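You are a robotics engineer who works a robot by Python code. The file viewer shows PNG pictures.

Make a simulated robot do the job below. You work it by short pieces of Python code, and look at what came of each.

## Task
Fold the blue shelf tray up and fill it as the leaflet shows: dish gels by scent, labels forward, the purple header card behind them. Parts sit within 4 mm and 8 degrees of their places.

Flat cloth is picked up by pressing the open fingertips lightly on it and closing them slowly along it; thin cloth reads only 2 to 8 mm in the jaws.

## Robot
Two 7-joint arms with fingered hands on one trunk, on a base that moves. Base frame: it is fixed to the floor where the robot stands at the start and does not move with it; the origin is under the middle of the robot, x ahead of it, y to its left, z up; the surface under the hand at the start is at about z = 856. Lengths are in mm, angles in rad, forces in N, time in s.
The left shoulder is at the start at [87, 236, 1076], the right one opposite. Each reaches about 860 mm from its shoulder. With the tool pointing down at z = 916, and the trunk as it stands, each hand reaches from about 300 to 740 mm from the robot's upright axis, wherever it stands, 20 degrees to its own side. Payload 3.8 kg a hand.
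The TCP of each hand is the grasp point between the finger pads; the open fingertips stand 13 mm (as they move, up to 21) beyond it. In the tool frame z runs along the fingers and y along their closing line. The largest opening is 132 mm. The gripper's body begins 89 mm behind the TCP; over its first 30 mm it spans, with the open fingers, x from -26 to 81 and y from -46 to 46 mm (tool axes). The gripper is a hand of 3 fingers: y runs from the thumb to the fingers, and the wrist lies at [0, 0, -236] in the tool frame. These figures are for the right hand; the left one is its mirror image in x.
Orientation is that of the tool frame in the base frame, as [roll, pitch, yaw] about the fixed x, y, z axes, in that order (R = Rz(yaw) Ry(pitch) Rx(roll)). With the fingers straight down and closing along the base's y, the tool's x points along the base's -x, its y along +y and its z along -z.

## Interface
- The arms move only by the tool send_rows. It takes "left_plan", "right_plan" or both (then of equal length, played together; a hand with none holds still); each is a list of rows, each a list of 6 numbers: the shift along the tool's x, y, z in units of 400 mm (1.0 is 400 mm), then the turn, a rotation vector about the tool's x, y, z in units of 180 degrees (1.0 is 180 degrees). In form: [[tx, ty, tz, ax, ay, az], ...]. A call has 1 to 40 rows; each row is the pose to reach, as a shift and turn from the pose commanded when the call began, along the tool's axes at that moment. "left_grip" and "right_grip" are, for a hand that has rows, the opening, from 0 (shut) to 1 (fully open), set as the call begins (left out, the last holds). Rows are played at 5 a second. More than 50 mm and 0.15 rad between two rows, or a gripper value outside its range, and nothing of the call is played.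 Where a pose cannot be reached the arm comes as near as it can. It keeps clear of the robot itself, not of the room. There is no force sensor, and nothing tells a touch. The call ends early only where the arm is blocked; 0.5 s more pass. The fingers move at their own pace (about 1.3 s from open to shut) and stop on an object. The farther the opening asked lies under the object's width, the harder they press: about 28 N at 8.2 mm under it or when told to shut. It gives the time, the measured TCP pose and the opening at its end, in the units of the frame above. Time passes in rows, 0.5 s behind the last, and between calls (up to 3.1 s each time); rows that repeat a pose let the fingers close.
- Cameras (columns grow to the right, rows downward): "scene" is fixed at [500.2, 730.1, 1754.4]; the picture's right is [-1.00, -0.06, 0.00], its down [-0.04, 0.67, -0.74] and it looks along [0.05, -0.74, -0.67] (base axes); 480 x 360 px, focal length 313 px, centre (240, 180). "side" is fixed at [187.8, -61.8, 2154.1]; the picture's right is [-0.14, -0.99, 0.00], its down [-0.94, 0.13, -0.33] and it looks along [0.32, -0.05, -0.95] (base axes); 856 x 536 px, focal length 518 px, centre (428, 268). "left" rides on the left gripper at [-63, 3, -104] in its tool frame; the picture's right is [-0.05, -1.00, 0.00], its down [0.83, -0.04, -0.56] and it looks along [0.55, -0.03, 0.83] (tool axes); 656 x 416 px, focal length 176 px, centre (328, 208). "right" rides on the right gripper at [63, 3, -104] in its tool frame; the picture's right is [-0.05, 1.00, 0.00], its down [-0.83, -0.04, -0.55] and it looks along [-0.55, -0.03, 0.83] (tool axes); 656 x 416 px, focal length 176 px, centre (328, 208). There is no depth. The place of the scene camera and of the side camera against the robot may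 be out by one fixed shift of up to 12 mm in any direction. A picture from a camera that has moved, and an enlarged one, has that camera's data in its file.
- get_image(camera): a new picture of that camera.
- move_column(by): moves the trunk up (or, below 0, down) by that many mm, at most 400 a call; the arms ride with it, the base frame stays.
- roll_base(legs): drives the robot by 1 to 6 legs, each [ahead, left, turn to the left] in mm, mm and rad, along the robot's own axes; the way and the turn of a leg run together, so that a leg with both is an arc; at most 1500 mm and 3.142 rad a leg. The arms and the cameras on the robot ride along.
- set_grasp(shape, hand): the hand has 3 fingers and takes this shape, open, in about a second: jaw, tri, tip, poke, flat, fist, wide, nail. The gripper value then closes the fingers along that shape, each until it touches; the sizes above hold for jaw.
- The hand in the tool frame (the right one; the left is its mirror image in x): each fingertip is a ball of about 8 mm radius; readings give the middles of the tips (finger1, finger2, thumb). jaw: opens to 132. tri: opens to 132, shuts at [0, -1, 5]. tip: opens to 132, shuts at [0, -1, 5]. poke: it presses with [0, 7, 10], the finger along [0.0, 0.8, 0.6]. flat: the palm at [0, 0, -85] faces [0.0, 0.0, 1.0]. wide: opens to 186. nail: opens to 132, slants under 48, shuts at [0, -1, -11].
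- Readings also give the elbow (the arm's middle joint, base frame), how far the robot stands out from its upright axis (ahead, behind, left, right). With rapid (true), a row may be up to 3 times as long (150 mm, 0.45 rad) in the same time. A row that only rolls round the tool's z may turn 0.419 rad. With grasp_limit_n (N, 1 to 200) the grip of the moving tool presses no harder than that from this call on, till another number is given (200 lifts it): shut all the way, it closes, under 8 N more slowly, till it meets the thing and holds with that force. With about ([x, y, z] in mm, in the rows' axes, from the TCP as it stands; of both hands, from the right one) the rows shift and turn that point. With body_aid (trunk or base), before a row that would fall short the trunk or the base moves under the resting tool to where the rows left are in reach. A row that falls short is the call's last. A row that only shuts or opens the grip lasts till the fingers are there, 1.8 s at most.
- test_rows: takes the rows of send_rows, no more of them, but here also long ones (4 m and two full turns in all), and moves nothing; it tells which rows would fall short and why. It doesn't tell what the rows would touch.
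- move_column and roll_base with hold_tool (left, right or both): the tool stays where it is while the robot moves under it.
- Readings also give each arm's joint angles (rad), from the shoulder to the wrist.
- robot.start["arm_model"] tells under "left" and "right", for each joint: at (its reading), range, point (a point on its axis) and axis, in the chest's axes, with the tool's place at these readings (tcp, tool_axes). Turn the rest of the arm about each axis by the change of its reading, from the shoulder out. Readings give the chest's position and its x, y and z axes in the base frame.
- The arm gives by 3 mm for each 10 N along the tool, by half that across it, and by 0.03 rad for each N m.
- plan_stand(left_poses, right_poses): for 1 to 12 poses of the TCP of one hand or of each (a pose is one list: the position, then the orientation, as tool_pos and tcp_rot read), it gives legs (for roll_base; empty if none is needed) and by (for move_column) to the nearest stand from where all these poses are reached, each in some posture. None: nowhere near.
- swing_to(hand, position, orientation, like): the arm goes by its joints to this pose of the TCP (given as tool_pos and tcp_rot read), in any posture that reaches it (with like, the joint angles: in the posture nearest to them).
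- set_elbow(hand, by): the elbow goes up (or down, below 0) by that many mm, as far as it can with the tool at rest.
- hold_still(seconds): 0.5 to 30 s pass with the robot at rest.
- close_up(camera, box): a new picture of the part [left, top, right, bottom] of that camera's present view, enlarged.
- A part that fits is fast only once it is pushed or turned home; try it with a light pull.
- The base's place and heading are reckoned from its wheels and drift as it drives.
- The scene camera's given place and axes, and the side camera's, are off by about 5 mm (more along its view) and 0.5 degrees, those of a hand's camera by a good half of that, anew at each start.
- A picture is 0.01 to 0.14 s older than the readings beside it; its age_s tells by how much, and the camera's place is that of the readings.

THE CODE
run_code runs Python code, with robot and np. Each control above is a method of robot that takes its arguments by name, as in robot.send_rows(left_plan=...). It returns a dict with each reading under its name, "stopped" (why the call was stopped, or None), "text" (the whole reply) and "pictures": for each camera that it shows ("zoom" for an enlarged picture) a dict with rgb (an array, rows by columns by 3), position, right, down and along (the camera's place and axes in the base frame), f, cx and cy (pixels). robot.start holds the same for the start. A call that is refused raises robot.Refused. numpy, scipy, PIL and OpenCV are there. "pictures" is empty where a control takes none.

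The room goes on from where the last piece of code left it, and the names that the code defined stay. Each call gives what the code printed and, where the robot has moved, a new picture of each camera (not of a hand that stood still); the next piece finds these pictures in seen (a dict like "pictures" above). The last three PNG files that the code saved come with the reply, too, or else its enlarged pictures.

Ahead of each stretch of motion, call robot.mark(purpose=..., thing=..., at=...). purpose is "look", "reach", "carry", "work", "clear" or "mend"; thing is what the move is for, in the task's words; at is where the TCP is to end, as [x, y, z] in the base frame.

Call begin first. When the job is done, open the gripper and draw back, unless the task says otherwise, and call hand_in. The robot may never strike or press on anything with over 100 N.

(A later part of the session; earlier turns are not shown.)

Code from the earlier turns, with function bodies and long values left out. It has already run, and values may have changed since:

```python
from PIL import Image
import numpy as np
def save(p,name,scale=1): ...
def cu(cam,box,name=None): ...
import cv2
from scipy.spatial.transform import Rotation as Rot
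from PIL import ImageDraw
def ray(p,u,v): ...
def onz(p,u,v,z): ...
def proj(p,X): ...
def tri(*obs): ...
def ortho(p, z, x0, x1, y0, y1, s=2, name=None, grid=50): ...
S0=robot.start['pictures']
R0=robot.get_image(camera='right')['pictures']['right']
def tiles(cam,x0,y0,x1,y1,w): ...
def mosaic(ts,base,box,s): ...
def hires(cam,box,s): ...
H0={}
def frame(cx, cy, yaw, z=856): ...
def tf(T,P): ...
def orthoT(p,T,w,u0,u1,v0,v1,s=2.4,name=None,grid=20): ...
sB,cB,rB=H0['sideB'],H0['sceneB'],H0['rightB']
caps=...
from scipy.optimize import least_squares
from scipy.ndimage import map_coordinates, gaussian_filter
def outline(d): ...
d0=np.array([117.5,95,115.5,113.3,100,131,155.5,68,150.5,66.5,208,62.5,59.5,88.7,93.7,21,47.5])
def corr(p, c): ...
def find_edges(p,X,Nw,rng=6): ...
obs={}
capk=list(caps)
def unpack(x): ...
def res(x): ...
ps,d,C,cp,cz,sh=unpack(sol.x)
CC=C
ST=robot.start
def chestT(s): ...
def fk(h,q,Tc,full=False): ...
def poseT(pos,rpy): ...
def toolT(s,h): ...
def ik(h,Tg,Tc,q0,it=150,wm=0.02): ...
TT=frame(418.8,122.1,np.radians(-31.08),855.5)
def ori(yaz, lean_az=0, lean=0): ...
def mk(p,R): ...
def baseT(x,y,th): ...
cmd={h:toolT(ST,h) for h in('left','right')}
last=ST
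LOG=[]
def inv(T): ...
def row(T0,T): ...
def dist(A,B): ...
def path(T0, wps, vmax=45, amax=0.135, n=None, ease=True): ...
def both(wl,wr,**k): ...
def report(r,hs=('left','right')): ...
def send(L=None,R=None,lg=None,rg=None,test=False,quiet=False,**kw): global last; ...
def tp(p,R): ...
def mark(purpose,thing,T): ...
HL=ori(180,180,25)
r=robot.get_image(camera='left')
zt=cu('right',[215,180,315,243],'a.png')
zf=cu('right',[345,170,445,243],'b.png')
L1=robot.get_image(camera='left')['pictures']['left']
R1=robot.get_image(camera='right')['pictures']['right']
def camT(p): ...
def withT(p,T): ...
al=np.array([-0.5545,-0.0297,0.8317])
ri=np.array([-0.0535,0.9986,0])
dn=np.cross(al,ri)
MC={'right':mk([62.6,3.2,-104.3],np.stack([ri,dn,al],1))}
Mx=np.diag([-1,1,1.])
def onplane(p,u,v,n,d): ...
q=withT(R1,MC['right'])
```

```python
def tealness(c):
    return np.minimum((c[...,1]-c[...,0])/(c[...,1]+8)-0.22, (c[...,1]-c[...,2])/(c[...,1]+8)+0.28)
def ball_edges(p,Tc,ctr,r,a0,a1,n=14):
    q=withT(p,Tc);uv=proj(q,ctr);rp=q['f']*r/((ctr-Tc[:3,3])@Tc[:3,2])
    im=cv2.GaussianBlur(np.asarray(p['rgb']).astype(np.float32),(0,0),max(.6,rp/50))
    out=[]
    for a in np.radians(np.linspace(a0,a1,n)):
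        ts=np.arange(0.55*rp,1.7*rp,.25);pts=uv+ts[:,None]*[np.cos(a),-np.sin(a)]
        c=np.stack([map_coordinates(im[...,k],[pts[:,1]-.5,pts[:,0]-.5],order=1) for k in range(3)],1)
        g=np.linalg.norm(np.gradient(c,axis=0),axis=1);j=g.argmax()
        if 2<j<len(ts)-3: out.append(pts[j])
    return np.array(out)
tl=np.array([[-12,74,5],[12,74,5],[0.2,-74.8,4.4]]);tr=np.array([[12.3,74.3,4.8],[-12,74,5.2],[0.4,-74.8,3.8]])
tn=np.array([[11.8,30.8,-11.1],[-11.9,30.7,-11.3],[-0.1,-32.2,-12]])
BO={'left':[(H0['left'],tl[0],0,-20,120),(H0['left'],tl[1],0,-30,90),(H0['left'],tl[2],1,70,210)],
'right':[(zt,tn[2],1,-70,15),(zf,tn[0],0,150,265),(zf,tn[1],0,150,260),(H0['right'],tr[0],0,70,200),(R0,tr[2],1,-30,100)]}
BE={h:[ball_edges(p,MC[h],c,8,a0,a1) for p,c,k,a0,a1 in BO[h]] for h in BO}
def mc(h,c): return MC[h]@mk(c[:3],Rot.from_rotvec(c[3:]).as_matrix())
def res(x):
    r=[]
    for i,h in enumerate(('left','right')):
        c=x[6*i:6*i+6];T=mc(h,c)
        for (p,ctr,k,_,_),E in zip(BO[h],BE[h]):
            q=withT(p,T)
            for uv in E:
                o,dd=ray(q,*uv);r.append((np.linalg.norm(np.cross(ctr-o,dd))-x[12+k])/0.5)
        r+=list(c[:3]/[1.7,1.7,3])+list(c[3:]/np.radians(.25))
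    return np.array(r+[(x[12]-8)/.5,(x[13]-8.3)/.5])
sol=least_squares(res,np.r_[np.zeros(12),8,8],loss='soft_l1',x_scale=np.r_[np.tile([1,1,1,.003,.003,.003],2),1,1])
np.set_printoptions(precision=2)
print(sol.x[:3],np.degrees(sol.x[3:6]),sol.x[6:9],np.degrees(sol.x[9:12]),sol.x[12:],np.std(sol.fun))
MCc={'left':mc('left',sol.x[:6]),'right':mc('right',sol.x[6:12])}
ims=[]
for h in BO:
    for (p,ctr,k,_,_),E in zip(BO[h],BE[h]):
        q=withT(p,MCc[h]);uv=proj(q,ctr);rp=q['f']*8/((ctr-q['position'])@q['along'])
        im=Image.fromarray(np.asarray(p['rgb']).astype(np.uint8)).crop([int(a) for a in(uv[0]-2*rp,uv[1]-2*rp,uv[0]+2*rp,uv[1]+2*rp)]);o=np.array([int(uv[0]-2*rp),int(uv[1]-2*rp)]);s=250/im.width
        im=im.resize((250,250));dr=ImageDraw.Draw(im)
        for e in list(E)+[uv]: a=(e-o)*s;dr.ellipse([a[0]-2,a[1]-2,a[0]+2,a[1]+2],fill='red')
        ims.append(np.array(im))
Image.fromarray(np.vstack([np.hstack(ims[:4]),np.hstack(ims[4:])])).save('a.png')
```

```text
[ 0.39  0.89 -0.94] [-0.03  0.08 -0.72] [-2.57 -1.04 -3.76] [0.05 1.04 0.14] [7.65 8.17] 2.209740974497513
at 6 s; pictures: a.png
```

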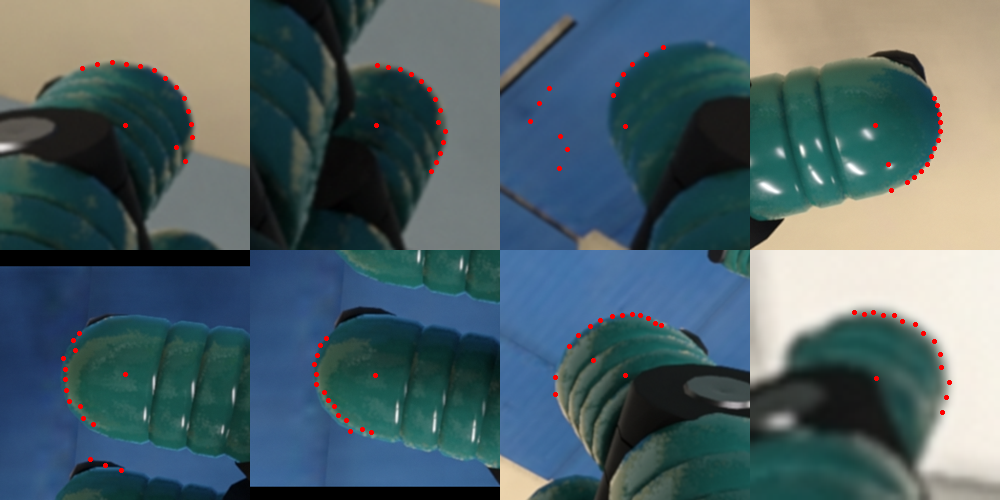

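```python
def ball_edges(p,Tc,ctr,r,a0,a1,n=14,lo=.7,hi=1.45):
    q=withT(p,Tc);uv=proj(q,ctr);rp=q['f']*r/((ctr-Tc[:3,3])@Tc[:3,2])
    im=cv2.GaussianBlur(np.asarray(p['rgb']).astype(np.float32),(0,0),max(.6,rp/50))
    out=[]
    for a in np.radians(np.linspace(a0,a1,n)):
        ts=np.arange(lo*rp,hi*rp,.1);pts=uv+ts[:,None]*[np.cos(a),-np.sin(a)]
        c=np.stack([map_coordinates(im[...,k],[pts[:,1]-.5,pts[:,0]-.5],order=1) for k in range(3)],1)
        cum=np.linalg.norm(c-c[:5].mean(0),axis=1)
        g=np.linalg.norm(np.gradient(c,axis=0),axis=1);g=np.convolve(g,np.ones(11)/11,'same');j=g.argmax()
        if 6<j<len(ts)-7: out.append(pts[j])
    return np.array(out)
zlc=cu('left',[270,150,380,235])
BO={'left':[(H0['left'],tl[0],0,-20,120),(H0['left'],tl[1],0,-30,90),(H0['left'],tl[2],1,70,200)],
'right':[(zt,tn[2],1,-65,15),(zf,tn[0],0,160,250),(zf,tn[1],0,150,260),(H0['right'],tr[0],0,70,200),(R0,tr[2],1,-30,100)]}
x=np.r_[0,0,6,0,0,0,-0.5,-1,-2,0,0,0,8,8]
def res(x):
    r=[]
    for i,h in enumerate(('left','right')):
        c=x[6*i:6*i+6];T=mc(h,c)
        for (p,ctr,k,_,_),E in zip(BO[h],BE[h]):
            q=withT(p,T)
            for uv in E:
                o,dd=ray(q,*uv);r.append((np.linalg.norm(np.cross(ctr-o,dd))-x[12+k])/1.0)
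        r+=list(c[:3]/[2,2,5])+list(c[3:]/np.radians(.25))
    return np.array(r+[(x[12]-8)/.4,(x[13]-8.3)/.4])
for it in range(2):
    BE={h:[ball_edges(p,mc(h,x[6*i:6*i+6]),c,8,a0,a1) for p,c,k,a0,a1 in BO[h]] for i,h in enumerate(('left','right'))}
    sol=least_squares(res,x,loss='soft_l1',x_scale=np.r_[np.tile([1,1,1,.003,.003,.003],2),1,1]);x=sol.x
print(sol.x[:3],np.degrees(sol.x[3:6]),sol.x[6:9],np.degrees(sol.x[9:12]),sol.x[12:],np.std(sol.fun))
xm=sol.x
MCc={'left':mc('left',sol.x[:6]),'right':mc('right',sol.x[6:12])}
ims=[]
for h in BO:
    for (p,ctr,k,_,_),E in zip(BO[h],BE[h]):
        q=withT(p,MCc[h]);uv=proj(q,ctr);rp=q['f']*8/((ctr-q['position'])@q['along'])
        im=Image.fromarray(np.asarray(p['rgb']).astype(np.uint8)).crop([int(a) for a in(uv[0]-2*rp,uv[1]-2*rp,uv[0]+2*rp,uv[1]+2*rp)]);o=np.array([int(uv[0]-2*rp),int(uv[1]-2*rp)]);s=250/im.width
        im=im.resize((250,250));dr=ImageDraw.Draw(im)
        for e in list(E)+[uv]: a=(e-o)*s;dr.ellipse([a[0]-2,a[1]-2,a[0]+2,a[1]+2],fill='red')
        ims.append(np.array(im))
Image.fromarray(np.vstack([np.hstack(ims[:4]),np.hstack(ims[4:])])).save('a.png')
H1={'left':hires('left',[0,0,656,416],2),'right':hires('right',[200,0,656,416],2)}
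save(H1['left'],'b.png');save(H1['right'],'c.png')
```

```text
[-2.67  1.08  5.23] [-0.06 -0.14  0.12] [-0.42 -1.22 -2.62] [0.03 0.12 0.08] [7.51 8.27] 0.6447935464409218
at 6 s; pictures: a.png, b.png, c.png
```

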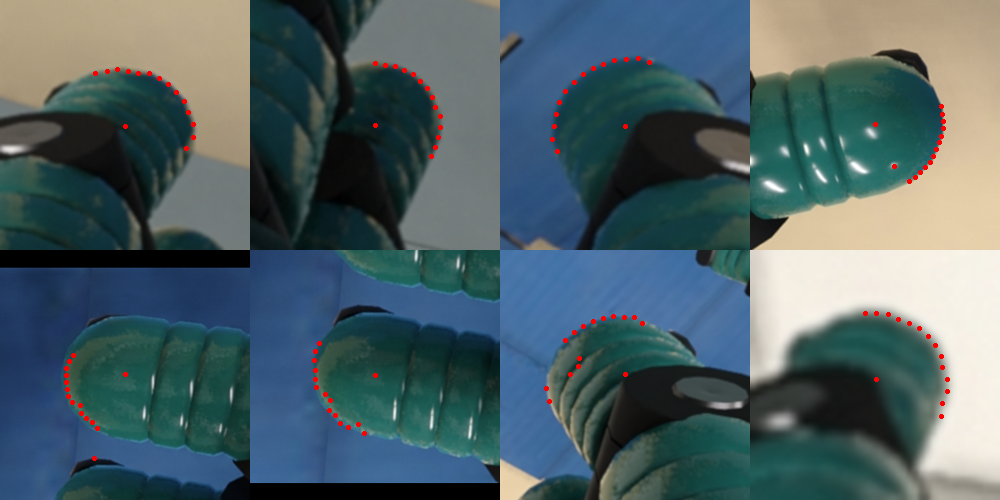

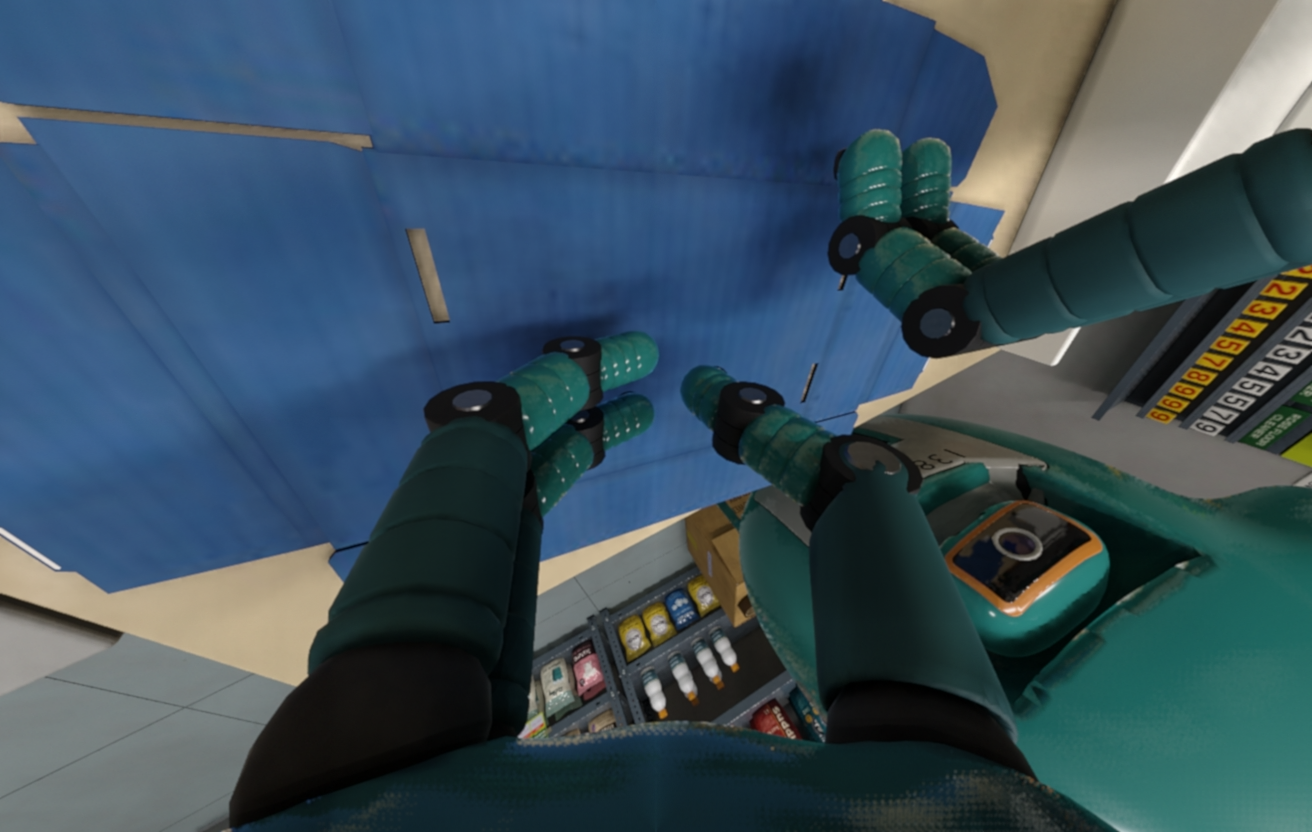

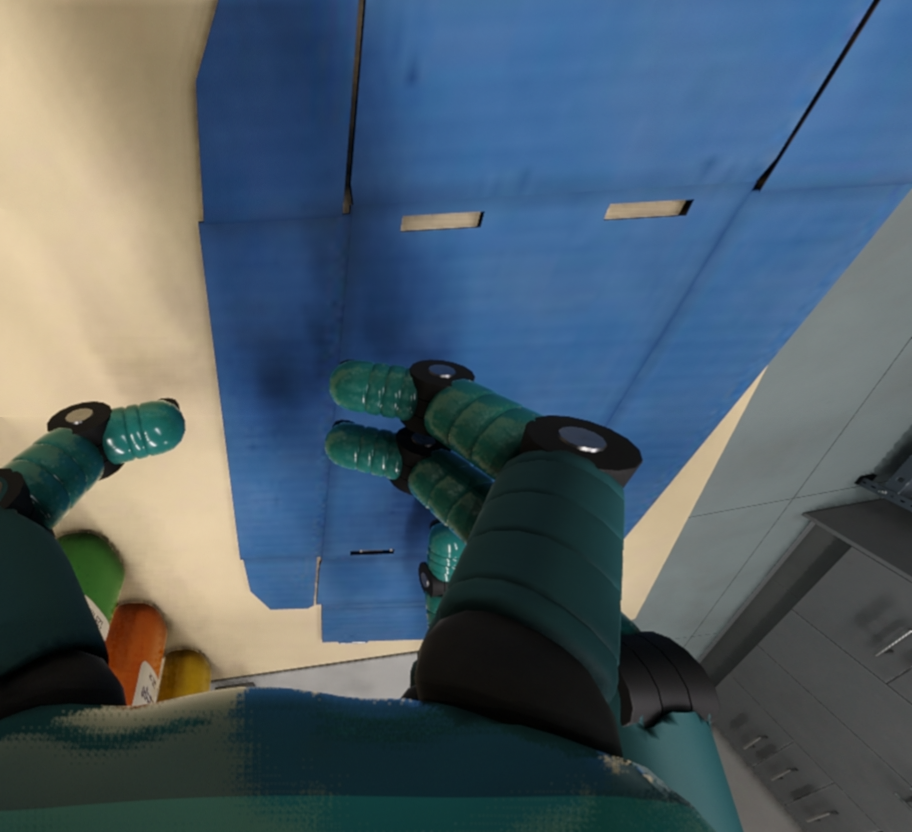

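```python
r=robot.test_rows(left_plan=[[0]*6],right_plan=[[0]*6]);print(r['text']);print({k:v for k,v in r.items() if k not in('text','pictures')})
import re
def tips_now():
    r=robot.test_rows(left_plan=[[0]*6],right_plan=[[0]*6]);o={}
    for h in('left','right'):
        m=re.search(h+r' fingertips[^\n]*: (\[\[.*\]\])',r['text']);o[h]=np.array(eval(m.group(1)))
    return o
tp_=tips_now()
for h in tp_: print(h,tf(inv(cmd[h]),tp_[h]),tf(inv(TT),tp_[h]))
```

```text
every row is in reach
left fingertips at the last pose, as now bent (base frame): [[448.0, 147.0, 886.0], [427.0, 159.0, 886.0], [427.0, 135.0, 897.0]]
right fingertips at the last pose, as now bent (base frame): [[449.0, 43.0, 898.0], [462.0, 63.0, 898.0], [510.0, 20.0, 899.0]]
{'stopped': None, 'every row is in reach': '', 'left fingertips at the last pose, as now bent (base frame)': [[448.0, 147.0, 886.0], [427.0, 159.0, 886.0], [427.0, 135.0, 897.0]], 'right fingertips at the last pose, as now bent (base frame)': [[449.0, 43.0, 898.0], [462.0, 63.0, 898.0], [510.0, 20.0, 899.0]]}
left [[-12.15   9.81   5.91]
 [ 12.03   9.3    6.14]
 [ -0.36 -13.97   4.86]] [[-36.4   12.15  30.5 ]
 [-35.84 -12.03  30.5 ]
 [-15.28   0.36  41.5 ]]
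right [[ 12.15  31.3  -10.5 ]
 [-11.69  30.49 -10.5 ]
 [  0.36 -32.82 -11.5 ]] [[ 52.15  66.7   42.5 ]
 [ 28.31  67.51  42.5 ]
 [ 40.36 130.82  43.5 ]]
at 6 s; pictures: scene, left, side
```

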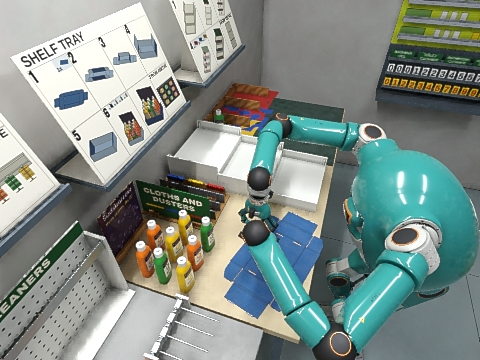

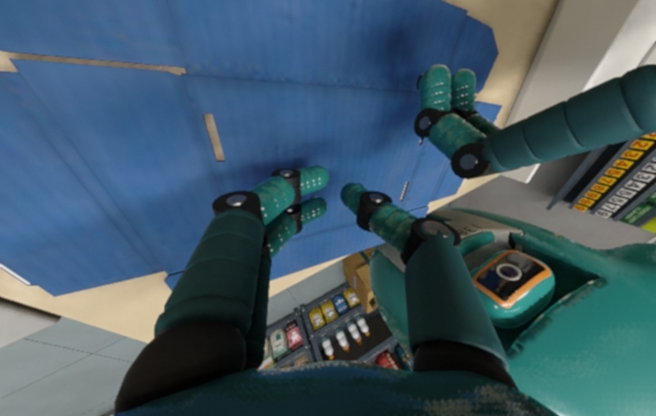

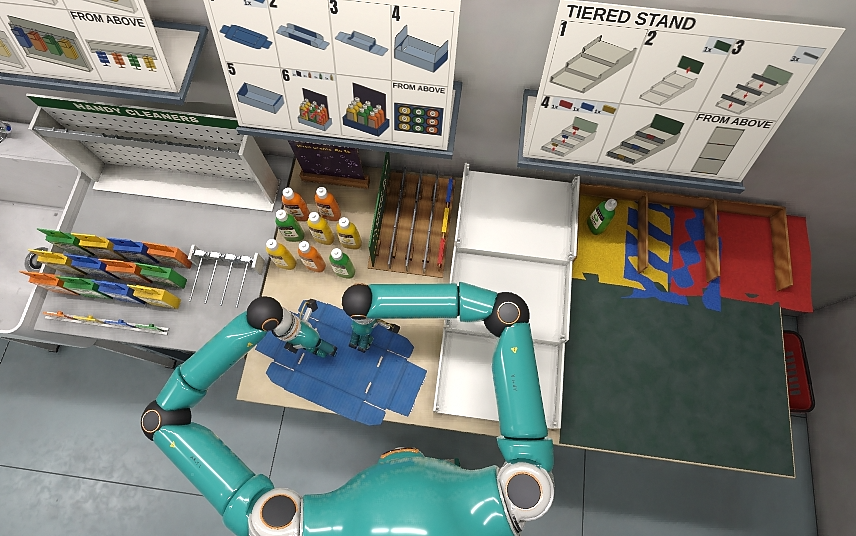

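```python
def avgT(Ts):
    return mk(np.mean([T[:3,3] for T in Ts],0),Rot.from_matrix([T[:3,:3] for T in Ts]).mean().as_matrix())
def toolest(h,r,p): return avgT([toolT(r,h),camT(p)@inv(MC[h])])
views=[('left',H0['left'],toolest('left',ST,H0['left'])),('right',H0['right'],toolest('right',ST,H0['right'])),
       ('left',H1['left'],toolest('left',last,H1['left'])),('right',H1['right'],toolest('right',last,H1['right']))]
P,N=outline(d)
Tb=frame(ps[0],ps[1],ps[2],ps[3])
OB=[obs['left'],obs['right']]+[find_edges(withT(p,T@MCc[h]),tf(Tb,P),N@Tb[:3,:3].T,4.5) for h,p,T in views[2:]]
print([len(o) for o in OB])
def edge_res(q,ob,X,Nw,z):
    idx=np.array([o[0] for o in ob]);uv=np.array([o[1] for o in ob])
    D=q['along']+((uv[:,0]-q['cx'])/q['f'])[:,None]*q['right']+((uv[:,1]-q['cy'])/q['f'])[:,None]*q['down']
    Y=q['position']+D*((z-q['position'][2])/D[:,2])[:,None]
    return ((Y-X[idx])*Nw[idx]).sum(1)
def dT(c): return mk(c[:3],Rot.from_rotvec(c[3:]).as_matrix())
def res2(x):
    ps=x[:4];d=x[4:21];Cf={'side':x[21:27],'scene':x[27:33]};m=x[33:47];tv=x[47:71].reshape(4,6);cp=x[71:87].reshape(8,2);cz=x[87]
    T=frame(*ps);P,N=outline(d);X=tf(T,P);Nw=N@T[:3,:3].T
    r=list(res(m))
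    for k in Cf:
        r+=list(edge_res(corr(H0[k],Cf[k]),obs[k],X,Nw,ps[3])/0.5)+list(Cf[k][:3]/[7,7,12])+list(Cf[k][3:]/np.radians(.4))
    Q=[]
    for (h,p,Tt),ob,c in zip(views,OB,tv):
        Tc=Tt@dT(c)@mc(h,m[:6] if h=='left' else m[6:12]);Q.append(Tc)
        r+=list(edge_res(withT(p,Tc),ob,X,Nw,ps[3])/0.5)+list(c[:3]/0.8)+list(c[3:]/0.003)
    for i,k in enumerate(capk):
        for q,uv in zip((corr(sB,Cf['side']),corr(cB,Cf['scene']),withT(rB,Q[1])),caps[k]):
            if uv: r+=list((proj(q,np.r_[cp[i],cz])-uv)/1.5)
    r+=list((d-d0)/3)
    return np.array(r)
x0=np.r_[ps,d,CC['side'],CC['scene'],xm,np.zeros(24),cp.ravel(),cz]
s6=[1,1,1,.003,.003,.003]
sol=least_squares(res2,x0,loss='soft_l1',x_scale=np.r_[1,1,.01,1,np.ones(17),s6*4,1,1,s6*4,np.ones(17)])
x=sol.x;ps=x[:4];d=x[4:21];print(ps,np.degrees(ps[2]),d,np.std(sol.fun));print(x[21:33],x[33:47],x[47:71].reshape(4,6),x[71:88])
print(np.sqrt(np.diag(np.linalg.inv(sol.jac.T@sol.jac)))[[0,1,3,87]])
CC={'side':x[21:27],'scene':x[27:33]};MCc={'left':mc('left',x[33:39]),'right':mc('right',x[39:45])}
CAP={k:np.r_[x[71+2*i:73+2*i],x[87]] for i,k in enumerate(capk)}
for i,h in((2,'left'),(3,'right')):
    Tt=views[i][2]@dT(x[47+6*i:53+6*i]);print(h,'true-cmd',Tt[:3,3]-cmd[h][:3,3],np.degrees(Rot.from_matrix(Tt[:3,:3]@cmd[h][:3,:3].T).as_rotvec()))
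```

```text
[128, 123, 42, 64]
[415.66 124.72  -0.54 852.46] -31.103063803069286 [118.44  95.07 116.54 114.07 100.65 131.48 156.42  68.   150.52  66.5  209.23  62.91  59.83  89.38  94.28  20.79  48.33] 0.4620440537400794
[-1.19  3.08  7.66 -0.    0.    0.    2.88  6.48 -0.92 -0.    0.    0.01] [-2.57  1.05  5.37 -0.   -0.    0.   -0.25 -1.33 -2.23 -0.    0.    0.    7.54  8.35] [[-0.11  0.55 -0.24 -0.   -0.   -0.  ]
 [-0.52  0.08 -0.11 -0.    0.   -0.  ]
 [ 0.03 -1.15  0.58  0.    0.   -0.  ]
 [-0.04  0.08  0.11  0.   -0.    0.  ]] [824.6  197.36 814.44 114.47 766.53 216.4  748.37 137.71 723.41  67.75 692.15 242.83 674.26 166.99 644.72  91.6  998.69]
[0.54 0.64 0.95 1.05]
left true-cmd [ 0.45  0.42 -0.74] [ 0.24 -0.06  0.07]
right true-cmd [-1.45 -0.5  -2.4 ] [-0.11 -0.05  0.13]
at 6 s; pictures: none, as the robot has not moved
```

```python
TT=frame(415.7,124.7,np.radians(-31.1),850.7)
cmd['right']=cmd['right'].copy();cmd['right'][:3,3]+=[-1.2,-0.4,-1.8]
cmd['left']=cmd['left'].copy();cmd['left'][:3,3]+=[0.3,0.3,-0.3]
wl=[tp([-30,0,17],HL)];wr=[tp([38,97,5],ori(-90))]
a,b=both(wl,wr,vmax=10)
mark('reach','blue shelf tray: hold the floor, nail to the far wall',wr[-1])
r=send(a,b)
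```

```text
left tray pos [-29.8  -1.1  18.1] meas-cmd [ 0.2 -1.1  1.1] rot err [-0.1  0.2  0.2] gap 0.0 tips [[-12.0, 0.3, 3.0], [12.2, -0.1, 2.8], [-0.3, -1.6, -0.2]] q [ 1.4   1.18 -0.72  1.95 -1.29  1.58 -1.04]
right tray pos [37.4 98.1  5.7] meas-cmd [-0.6  1.1  0.7] rot err [ 0.  -0.2  0. ] gap 44.4 tips [[11.5, 30.9, -10.7], [-11.9, 30.6, -11.5], [-0.2, -32.4, -12.0]] q [ 2.07  0.58 -1.38  1.57  1.66 -1.51 -1.17]
t 7.3 stopped None chest [40.4, -0.8, 1072.4]
at 7 s; pictures: scene, right, left, side
```

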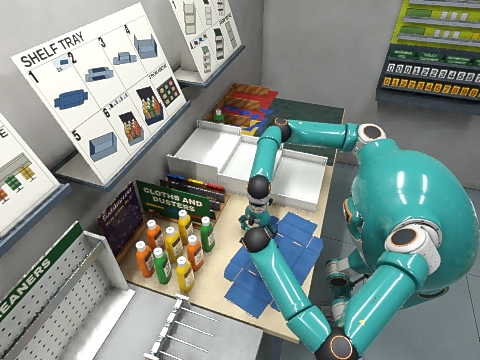

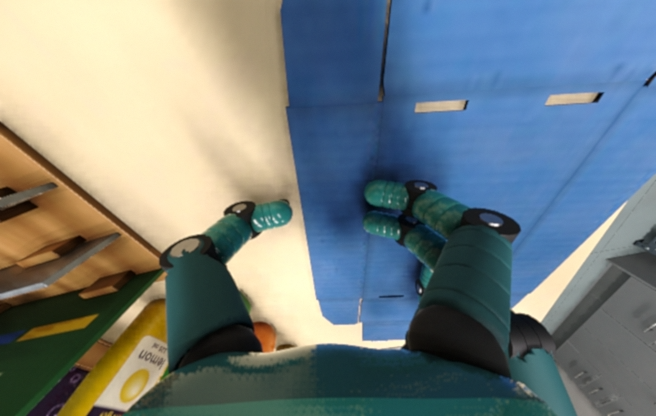

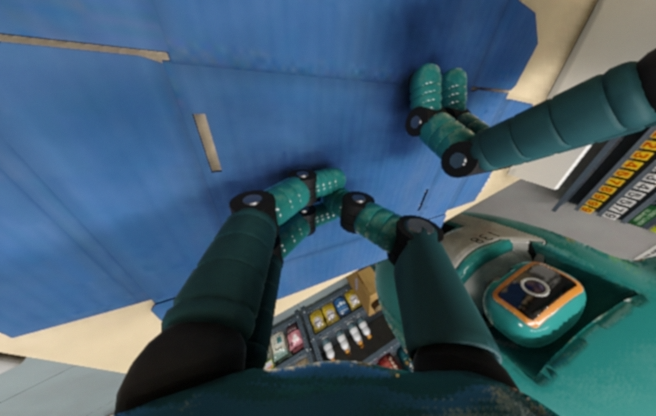

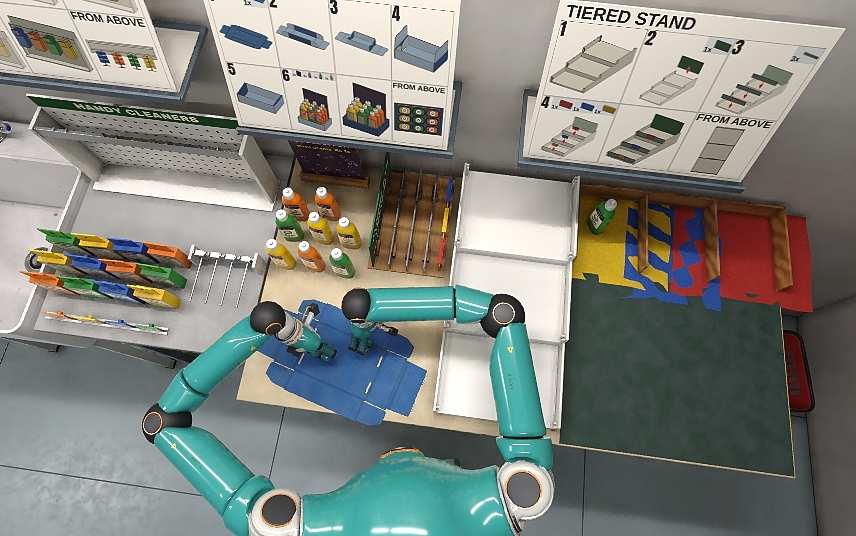

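```python
dB=d.copy()
def locate(h,p,segsel=None,rng=3,Tt=None):
    P,N=outline(dB)
    if segsel is not None: m=segsel(P);P,N=P[m],N[m]
    Tb=TT.copy();Tb[2,3]+=1.8
    X=tf(Tb,P);Nw=N@Tb[:3,:3].T
    Tt=toolest(h,last,p) if Tt is None else Tt
    ob=find_edges(withT(p,Tt@MCc[h]),X,Nw,rng)
    f=lambda c: np.r_[edge_res(withT(p,Tt@dT(c)@MCc[h]),ob,X,Nw,Tb[2,3])/0.4,c[:3]/3,c[3:]/0.004]
    s=least_squares(f,np.zeros(6),loss='soft_l1',x_scale=s6)
    T=Tt@dT(s.x);print(h,len(ob),'pts; tool in tray',(inv(TT)@T)[:3,3],'cmd',(inv(TT)@cmd[h])[:3,3],'rms',np.std(s.fun)*.4)
    return T
H2={'left':hires('left',[0,0,656,416],2),'right':hires('right',[200,0,656,416],2)}
for h in H2: locate(h,H2[h])
z=cu('left',[250,140,410,260],'a.png');z=cu('left',[380,40,500,160],'b.png');z=cu('right',[230,160,430,270],'c.png')
```

```text
left 56 pts; tool in tray [-29.65   1.47  17.83] cmd [-30.   0.  17.] rms 0.17520831348126154
right 94 pts; tool in tray [37.19 98.36  5.07] cmd [38. 97.  5.] rms 0.15742318216706944
at 7 s; pictures: a.png, b.png, c.png
```

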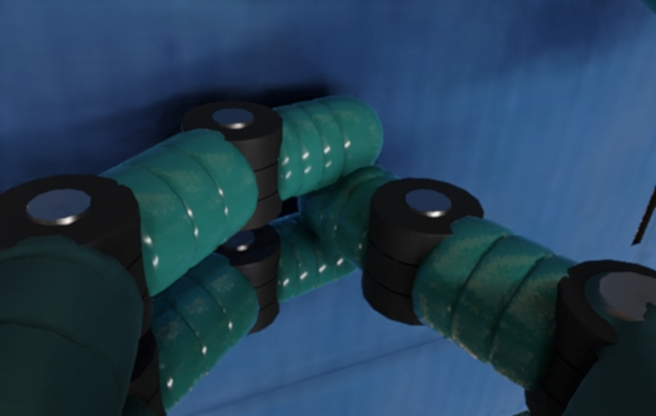

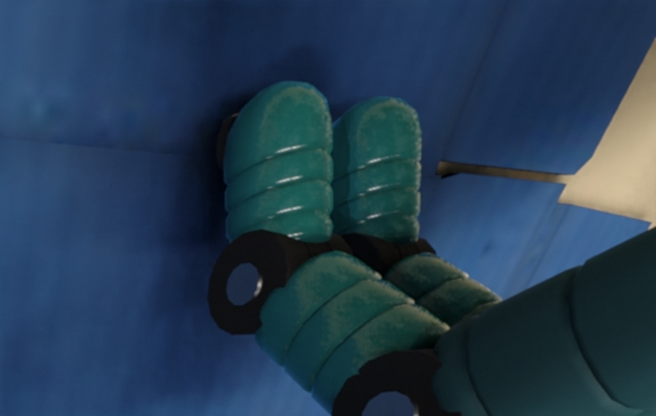

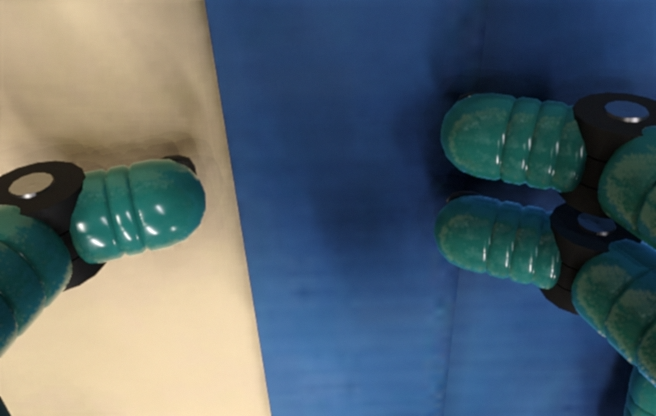

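```python
q=withT(H2['left'],MCc['left'])
Tl=inv(TT)@cmd['left']
for n,uv,xx in(('f DIP',(304*2,174*2),-21.5),('f PIP',(249*2,199*2),-22.5),('t DIP',(353*2,197*2),-9.5),('t PIP',(417*2,225*2),-10.5)):
    X=onplane(q,*uv,[1,0,0],xx);print(n,X,tf(Tl,X))
q=withT(H2['right'],MCc['right'])
q=withT(zt,MCc['right'])
print('thumb DIP',onplane(q,162,182,[1,0,0],9.5),'nail corner',onplane(q,470,126,[1,0,0],5.5),onplane(q,488,145,[1,0,0],3),onplane(q,492,163,[1,0,0],0))
q=withT(zf,MCc['right'])
print('f DIP',onplane(q,476,87,[1,0,0],20.5),'nail corner',onplane(q,190,60,[1,0,0],17),onplane(q,175,231,[1,0,0],-7))
```

```text
f DIP [-21.5   16.47 -13.65] [-50.7   21.5   22.41]
f PIP [-22.5   34.19 -42.49] [-78.94  22.5   41.06]
t DIP [ -9.5  -10.89 -14.62] [-26.31   9.5   34.86]
t PIP [-10.5  -36.8  -38.99] [-13.12  10.5   67.89]
thumb DIP [  9.5  -52.92 -17.44] nail corner [  5.5  -28.04  -3.05] [  3.   -26.64  -2.87] [  0.   -26.96  -1.66]
f DIP [ 20.5   50.28 -21.18] nail corner [17.   27.33 -5.  ] [-7.   27.77 -3.21]
at 7 s; pictures: none, as the robot has not moved
```

```python
cmd['right'][:3,3]+=TT[:3,:3]@[-0.7,1.2,0.2]
RF=ori(-90,90,5)
NT=np.array([0,-26.5,-2.0])   # thumb nail edge in the tool frame
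NF=np.array([0,26.5,-2.0])
def at(pt_tool,p,R): return tp(np.array(p,float)-R@pt_tool,R)
R_=[at(NT,[42,124.5,1.5],ori(-90,90,3)),at(NT,[43,124,-1.5],RF),at(NT,[43,123,-1.8],RF),at(NT,[43,120,-1.8],RF),at(NT,[43,117,-1.8],RF),at(NT,[43,114.5,-1.5],RF)]
L_=[tp([-30,0,13],HL),tp([-30,0,9.5],HL)]
mark('work','blue shelf tray: far wall',R_[-1])
r=send(L_,R_)
z=cu('right',[215,170,335,250],'a.png')
```

```text
left tray pos [-29.4   0.9  12.4] meas-cmd [0.6 0.9 2.9] rot err [-0.   0.2  0.2] gap 0.0 tips [[-12.5, -1.4, 3.0], [11.3, -0.9, 3.2], [-0.3, -1.6, -0.2]] q [ 1.39  1.18 -0.72  1.95 -1.3   1.57 -1.05]
right tray pos [42.6 88.4 -1.4] meas-cmd [-0.4  0.5 -0.2] rot err [ 0.4 -0.1 -0. ] gap 47.6 tips [[11.5, 30.9, -10.7], [-11.9, 30.6, -11.5], [0.4, -33.7, -11.7]] q [ 2.03  0.6  -1.35  1.58  1.7  -1.5  -1.19]
t 9.0 stopped None chest [40.2, -0.8, 1072.4]
at 9 s; pictures: scene, right, left, side, a.png
```

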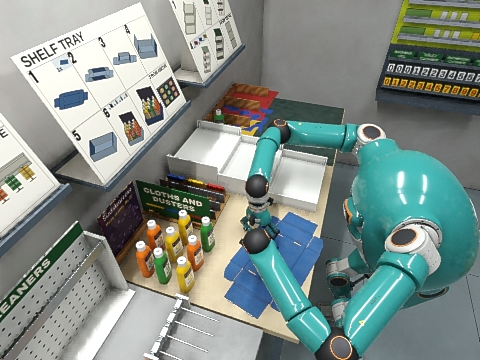

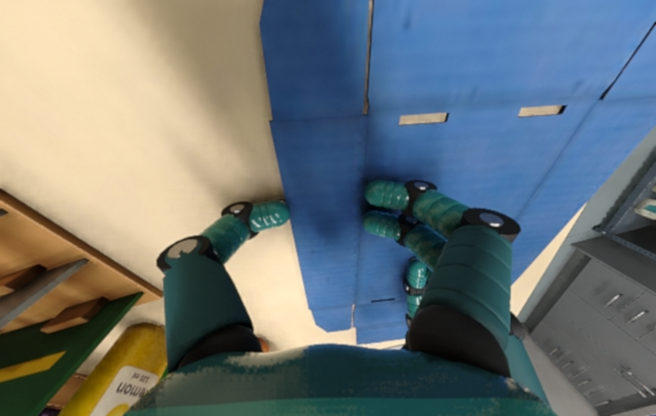

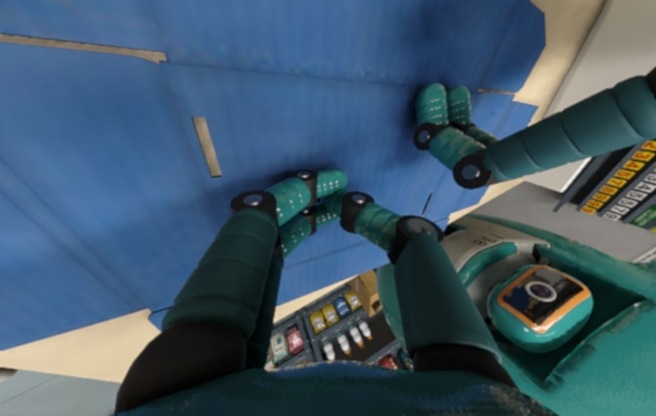

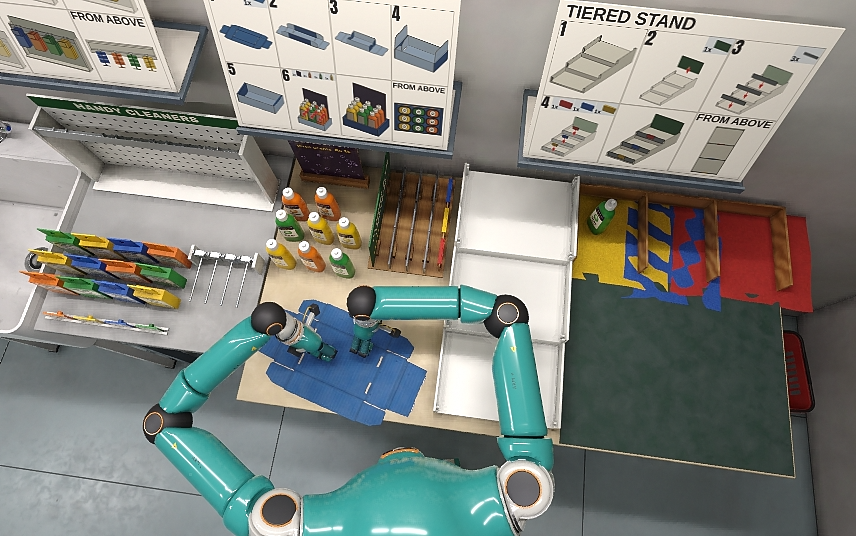

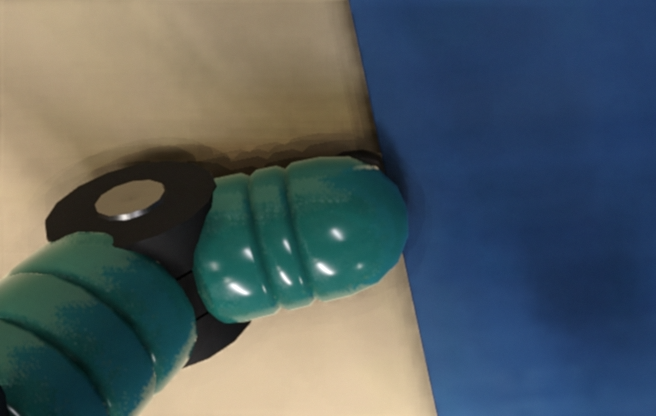

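```python
H2={'left':hires('left',[0,0,656,416],2),'right':hires('right',[200,0,656,416],2)}
Tl=locate('left',H2['left'],lambda P:np.abs(P[:,1])<66);Tr=locate('right',H2['right'],lambda P:P[:,1]<66)
z=cu('right',[255,185,315,225],'a.png')
q=withT(z,Tr@MCc['right'])
im=Image.open('a.png');dr=ImageDraw.Draw(im)
for w,col in((1.8,'red'),(0,'yellow')):
    uv=proj(q,tf(TT,[[u,118.4,w] for u in range(20,70,3)]))
    for a in uv: dr.ellipse([a[0]-1.5,a[1]-1.5,a[0]+1.5,a[1]+1.5],fill=col)
im.save('b.png')
z=cu('scene',[228,205,278,243],'c.png')
```

```text
left 32 pts; tool in tray [-29.67   2.39  12.05] cmd [-30.    0.    9.5] rms 0.172388692190655
right 54 pts; tool in tray [42.55 89.39 -1.44] cmd [43.   87.93 -1.18] rms 0.25844240059925594
at 9 s; pictures: a.png, b.png, c.png
```

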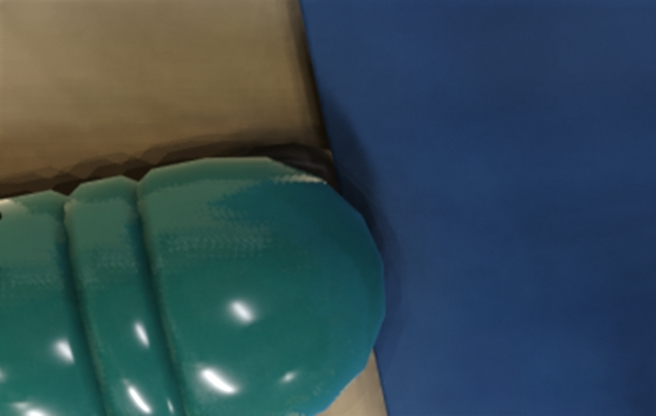

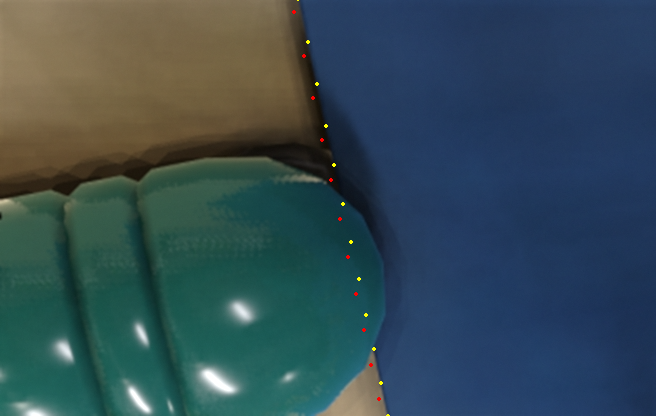

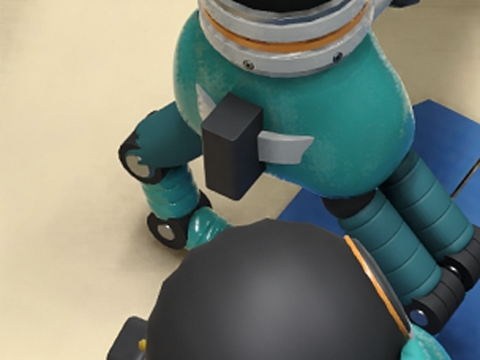

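```python
R_=[at(NT,[43,115.5,-3],RF),at(NT,[43,115,-4.3],RF),at(NT,[43,113,-4.3],RF)]
L_=[tp([-30,0,7],HL)]
r=send(L_,R_)
H2={'left':hires('left',[0,0,656,416],2),'right':hires('right',[200,0,656,416],2)}
Tl=locate('left',H2['left'],lambda P:np.abs(P[:,1])<66);Tr=locate('right',H2['right'],lambda P:P[:,1]<66)
z=cu('right',[235,175,335,238],'a.png')
```

```text
left tray pos [-29.5   0.9  12.2] meas-cmd [0.5 0.9 5.2] rot err [0.2 0.1 0.1] gap 0.0 tips [[-12.5, -1.4, 3.0], [11.3, -0.9, 3.2], [-0.3, -1.6, -0.2]] q [ 1.39  1.18 -0.72  1.95 -1.3   1.57 -1.05]
right tray pos [42.9 88.1 -1. ] meas-cmd [-0.1  1.7  3. ] rot err [ 0.6 -0.1 -0.1] gap 47.5 tips [[11.5, 30.9, -10.7], [-11.9, 30.6, -11.5], [-0.3, -33.1, -11.6]] q [ 2.03  0.6  -1.35  1.58  1.7  -1.5  -1.19]
t 10.1 stopped None chest [40.8, -1.1, 1074.4]
left 32 pts; tool in tray [-29.76   2.42  11.87] cmd [-30.   0.   7.] rms 0.16776427974910066
right 55 pts; tool in tray [42.44 89.69 -2.41] cmd [43.   86.43 -3.98] rms 0.250431494575807
at 10 s; pictures: scene, side, a.png
```

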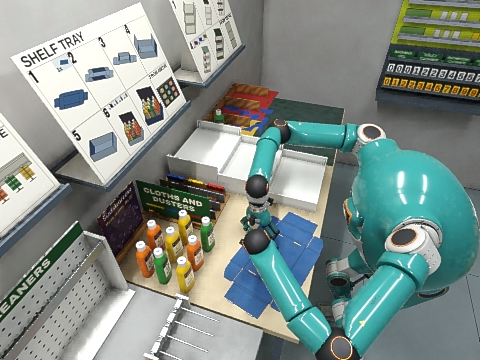

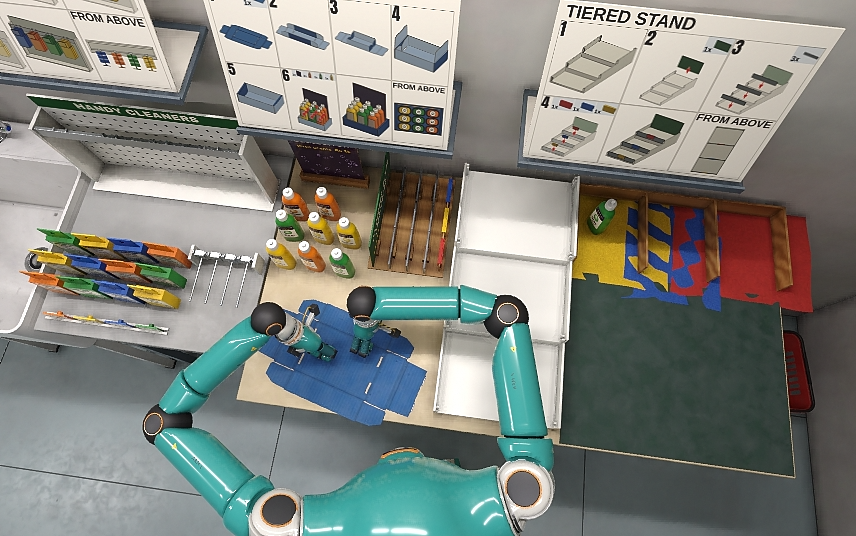

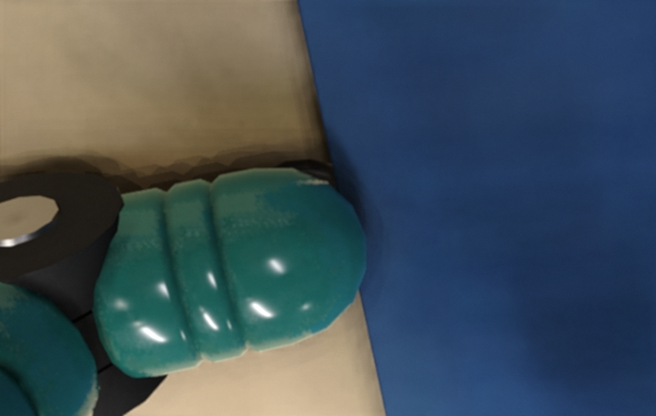

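```python
def arcF(phi,rad,u=43,hv=64.7,hw=0.0,R=None,w0=-1.2):
    a=np.radians(phi);return at(NT,[u,hv+rad*np.cos(a)-(w0-hw)*np.sin(a),hw+rad*np.sin(a)+(w0-hw)*np.cos(a)],RF if R is None else R)
R_=[arcF(p,49.3) for p in(0,3,7,12,18,24,30)]
mark('work','blue shelf tray: far wall',R_[-1])
r=send(None,R_)
z=cu('right',[200,120,420,260],'a.png')
```

```text
right tray pos [42.1 80.5 25.8] meas-cmd [-0.9 -0.9  1.9] rot err [ 0.4 -0.2  0. ] gap 44.7 tips [[11.5, 30.9, -10.7], [-11.9, 30.6, -11.5], [0.0, -31.5, -11.6]] q [ 2.07  0.61 -1.34  1.58  1.74 -1.52 -1.18]
t 12.3 stopped None chest [40.5, -0.6, 1075.7]
at 12 s; pictures: scene, right, side, a.png
```

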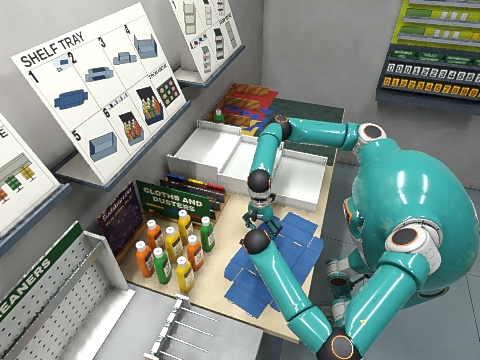

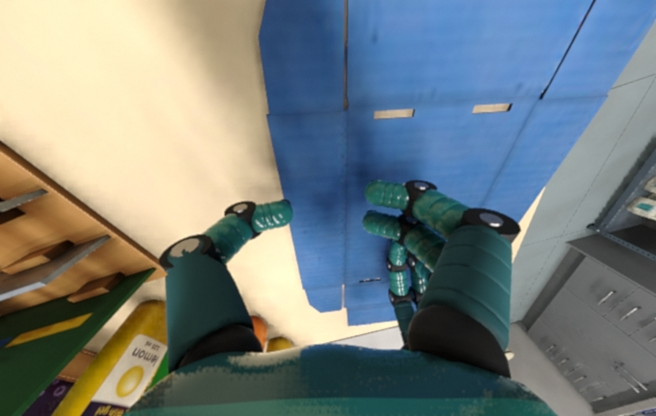

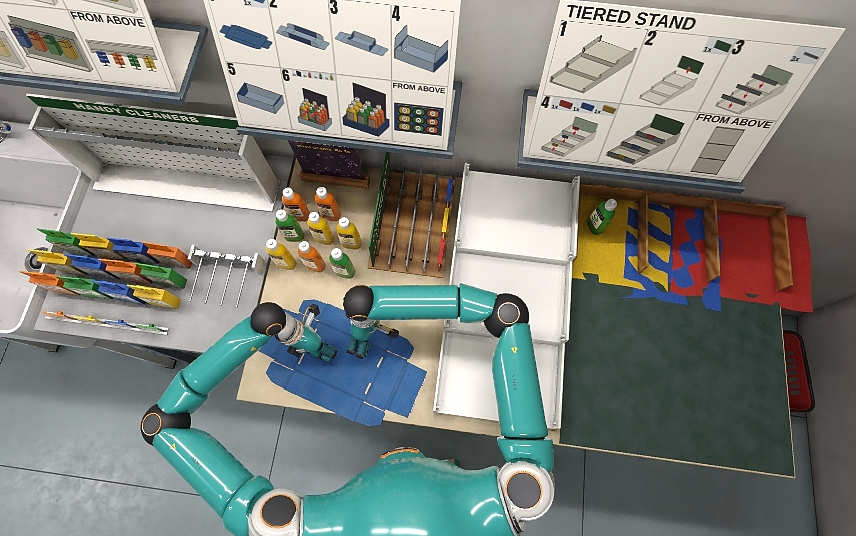

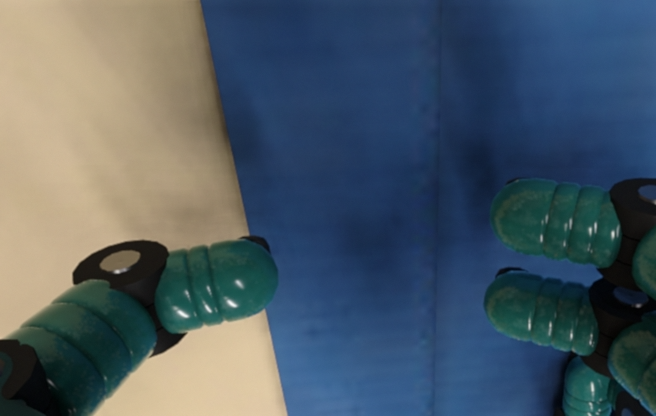

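```python
print(last['text'])
H2={'left':hires('left',[0,0,656,416],2),'right':hires('right',[200,0,656,416],2)}
Tl=locate('left',H2['left'],lambda P:np.abs(P[:,1])<66);Tr=locate('right',H2['right'],lambda P:P[:,1]<66)
orthoT(withT(H2['right'],Tr@MCc['right']),TT,1.8,-120,160,-130,150,3,'a.png')
orthoT(withT(H2['left'],Tl@MCc['left']),TT,1.8,-220,160,-130,150,3,'b.png')
for r in LOG: print(r['time_s'],r['chest position'],r['trunk travel left (down, up)'],r['chest axes'][0])
```

```text
time_s: 12.3
left_tool_pos: [431.4, 149.5, 862.8]
left_tcp_rot: [-2.707, 0.003, 2.601]
left_finger_gap: 0.0
left_shape: jaw
left_fingertips: [[-12.5, -1.4, 3.0], [11.3, -0.9, 3.2], [0.9, -1.0, 0.3]]
left_joint angles: [1.401, 1.192, -0.749, 1.944, -1.29, 1.546, -1.059]
left_elbow: [302.6, 467.0, 1023.5]
right_tool_pos: [462.9, 47.1, 876.5]
right_tcp_rot: [3.061, -0.003, -2.113]
right_finger_gap: 44.7
right_shape: nail
right_fingertips: [[11.5, 30.9, -10.7], [-11.9, 30.6, -11.5], [0.0, -31.5, -11.6]]
right_joint angles: [2.072, 0.606, -1.339, 1.585, 1.744, -1.52, -1.175]
right_elbow: [409.1, -252.9, 1115.1]
right joints allow a turn about the tool's z of: [4.712, -1.745]
trunk travel left (down, up): [-375.0, 107.0]
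robot x, y, heading: [-1.0, 2.0, -0.0]
stands out: [539.0, 280.0, 543.0, 320.0]
chest position: [40.5, -0.6, 1075.7]
chest axes: [[0.894, 0.0, -0.448], [0.0, 1.0, 0.0001], [0.448, -0.0001, 0.894]]
left 26 pts; tool in tray [-29.8    2.37  11.88] cmd [-30.   0.   7.] rms 0.17252641841684624
right 49 pts; tool in tray [41.87 83.08 25.01] cmd [43.   81.42 23.93] rms 0.34197388704025355
3.4 [40.4, -0.6, 1072.4] [-375.0, 107.0] [0.8929, -0.0001, -0.4503]
7.3 [40.4, -0.8, 1072.4] [-375.0, 107.0] [0.8928, 0.0, -0.4504]
9.0 [40.2, -0.8, 1072.4] [-375.0, 107.0] [0.8929, 0.0, -0.4502]
10.1 [40.8, -1.1, 1074.4] [-375.0, 107.0] [0.8931, 0.0001, -0.4498]
12.3 [40.5, -0.6, 1075.7] [-375.0, 107.0] [0.894, 0.0, -0.448]
at 12 s; pictures: a.png, b.png
```

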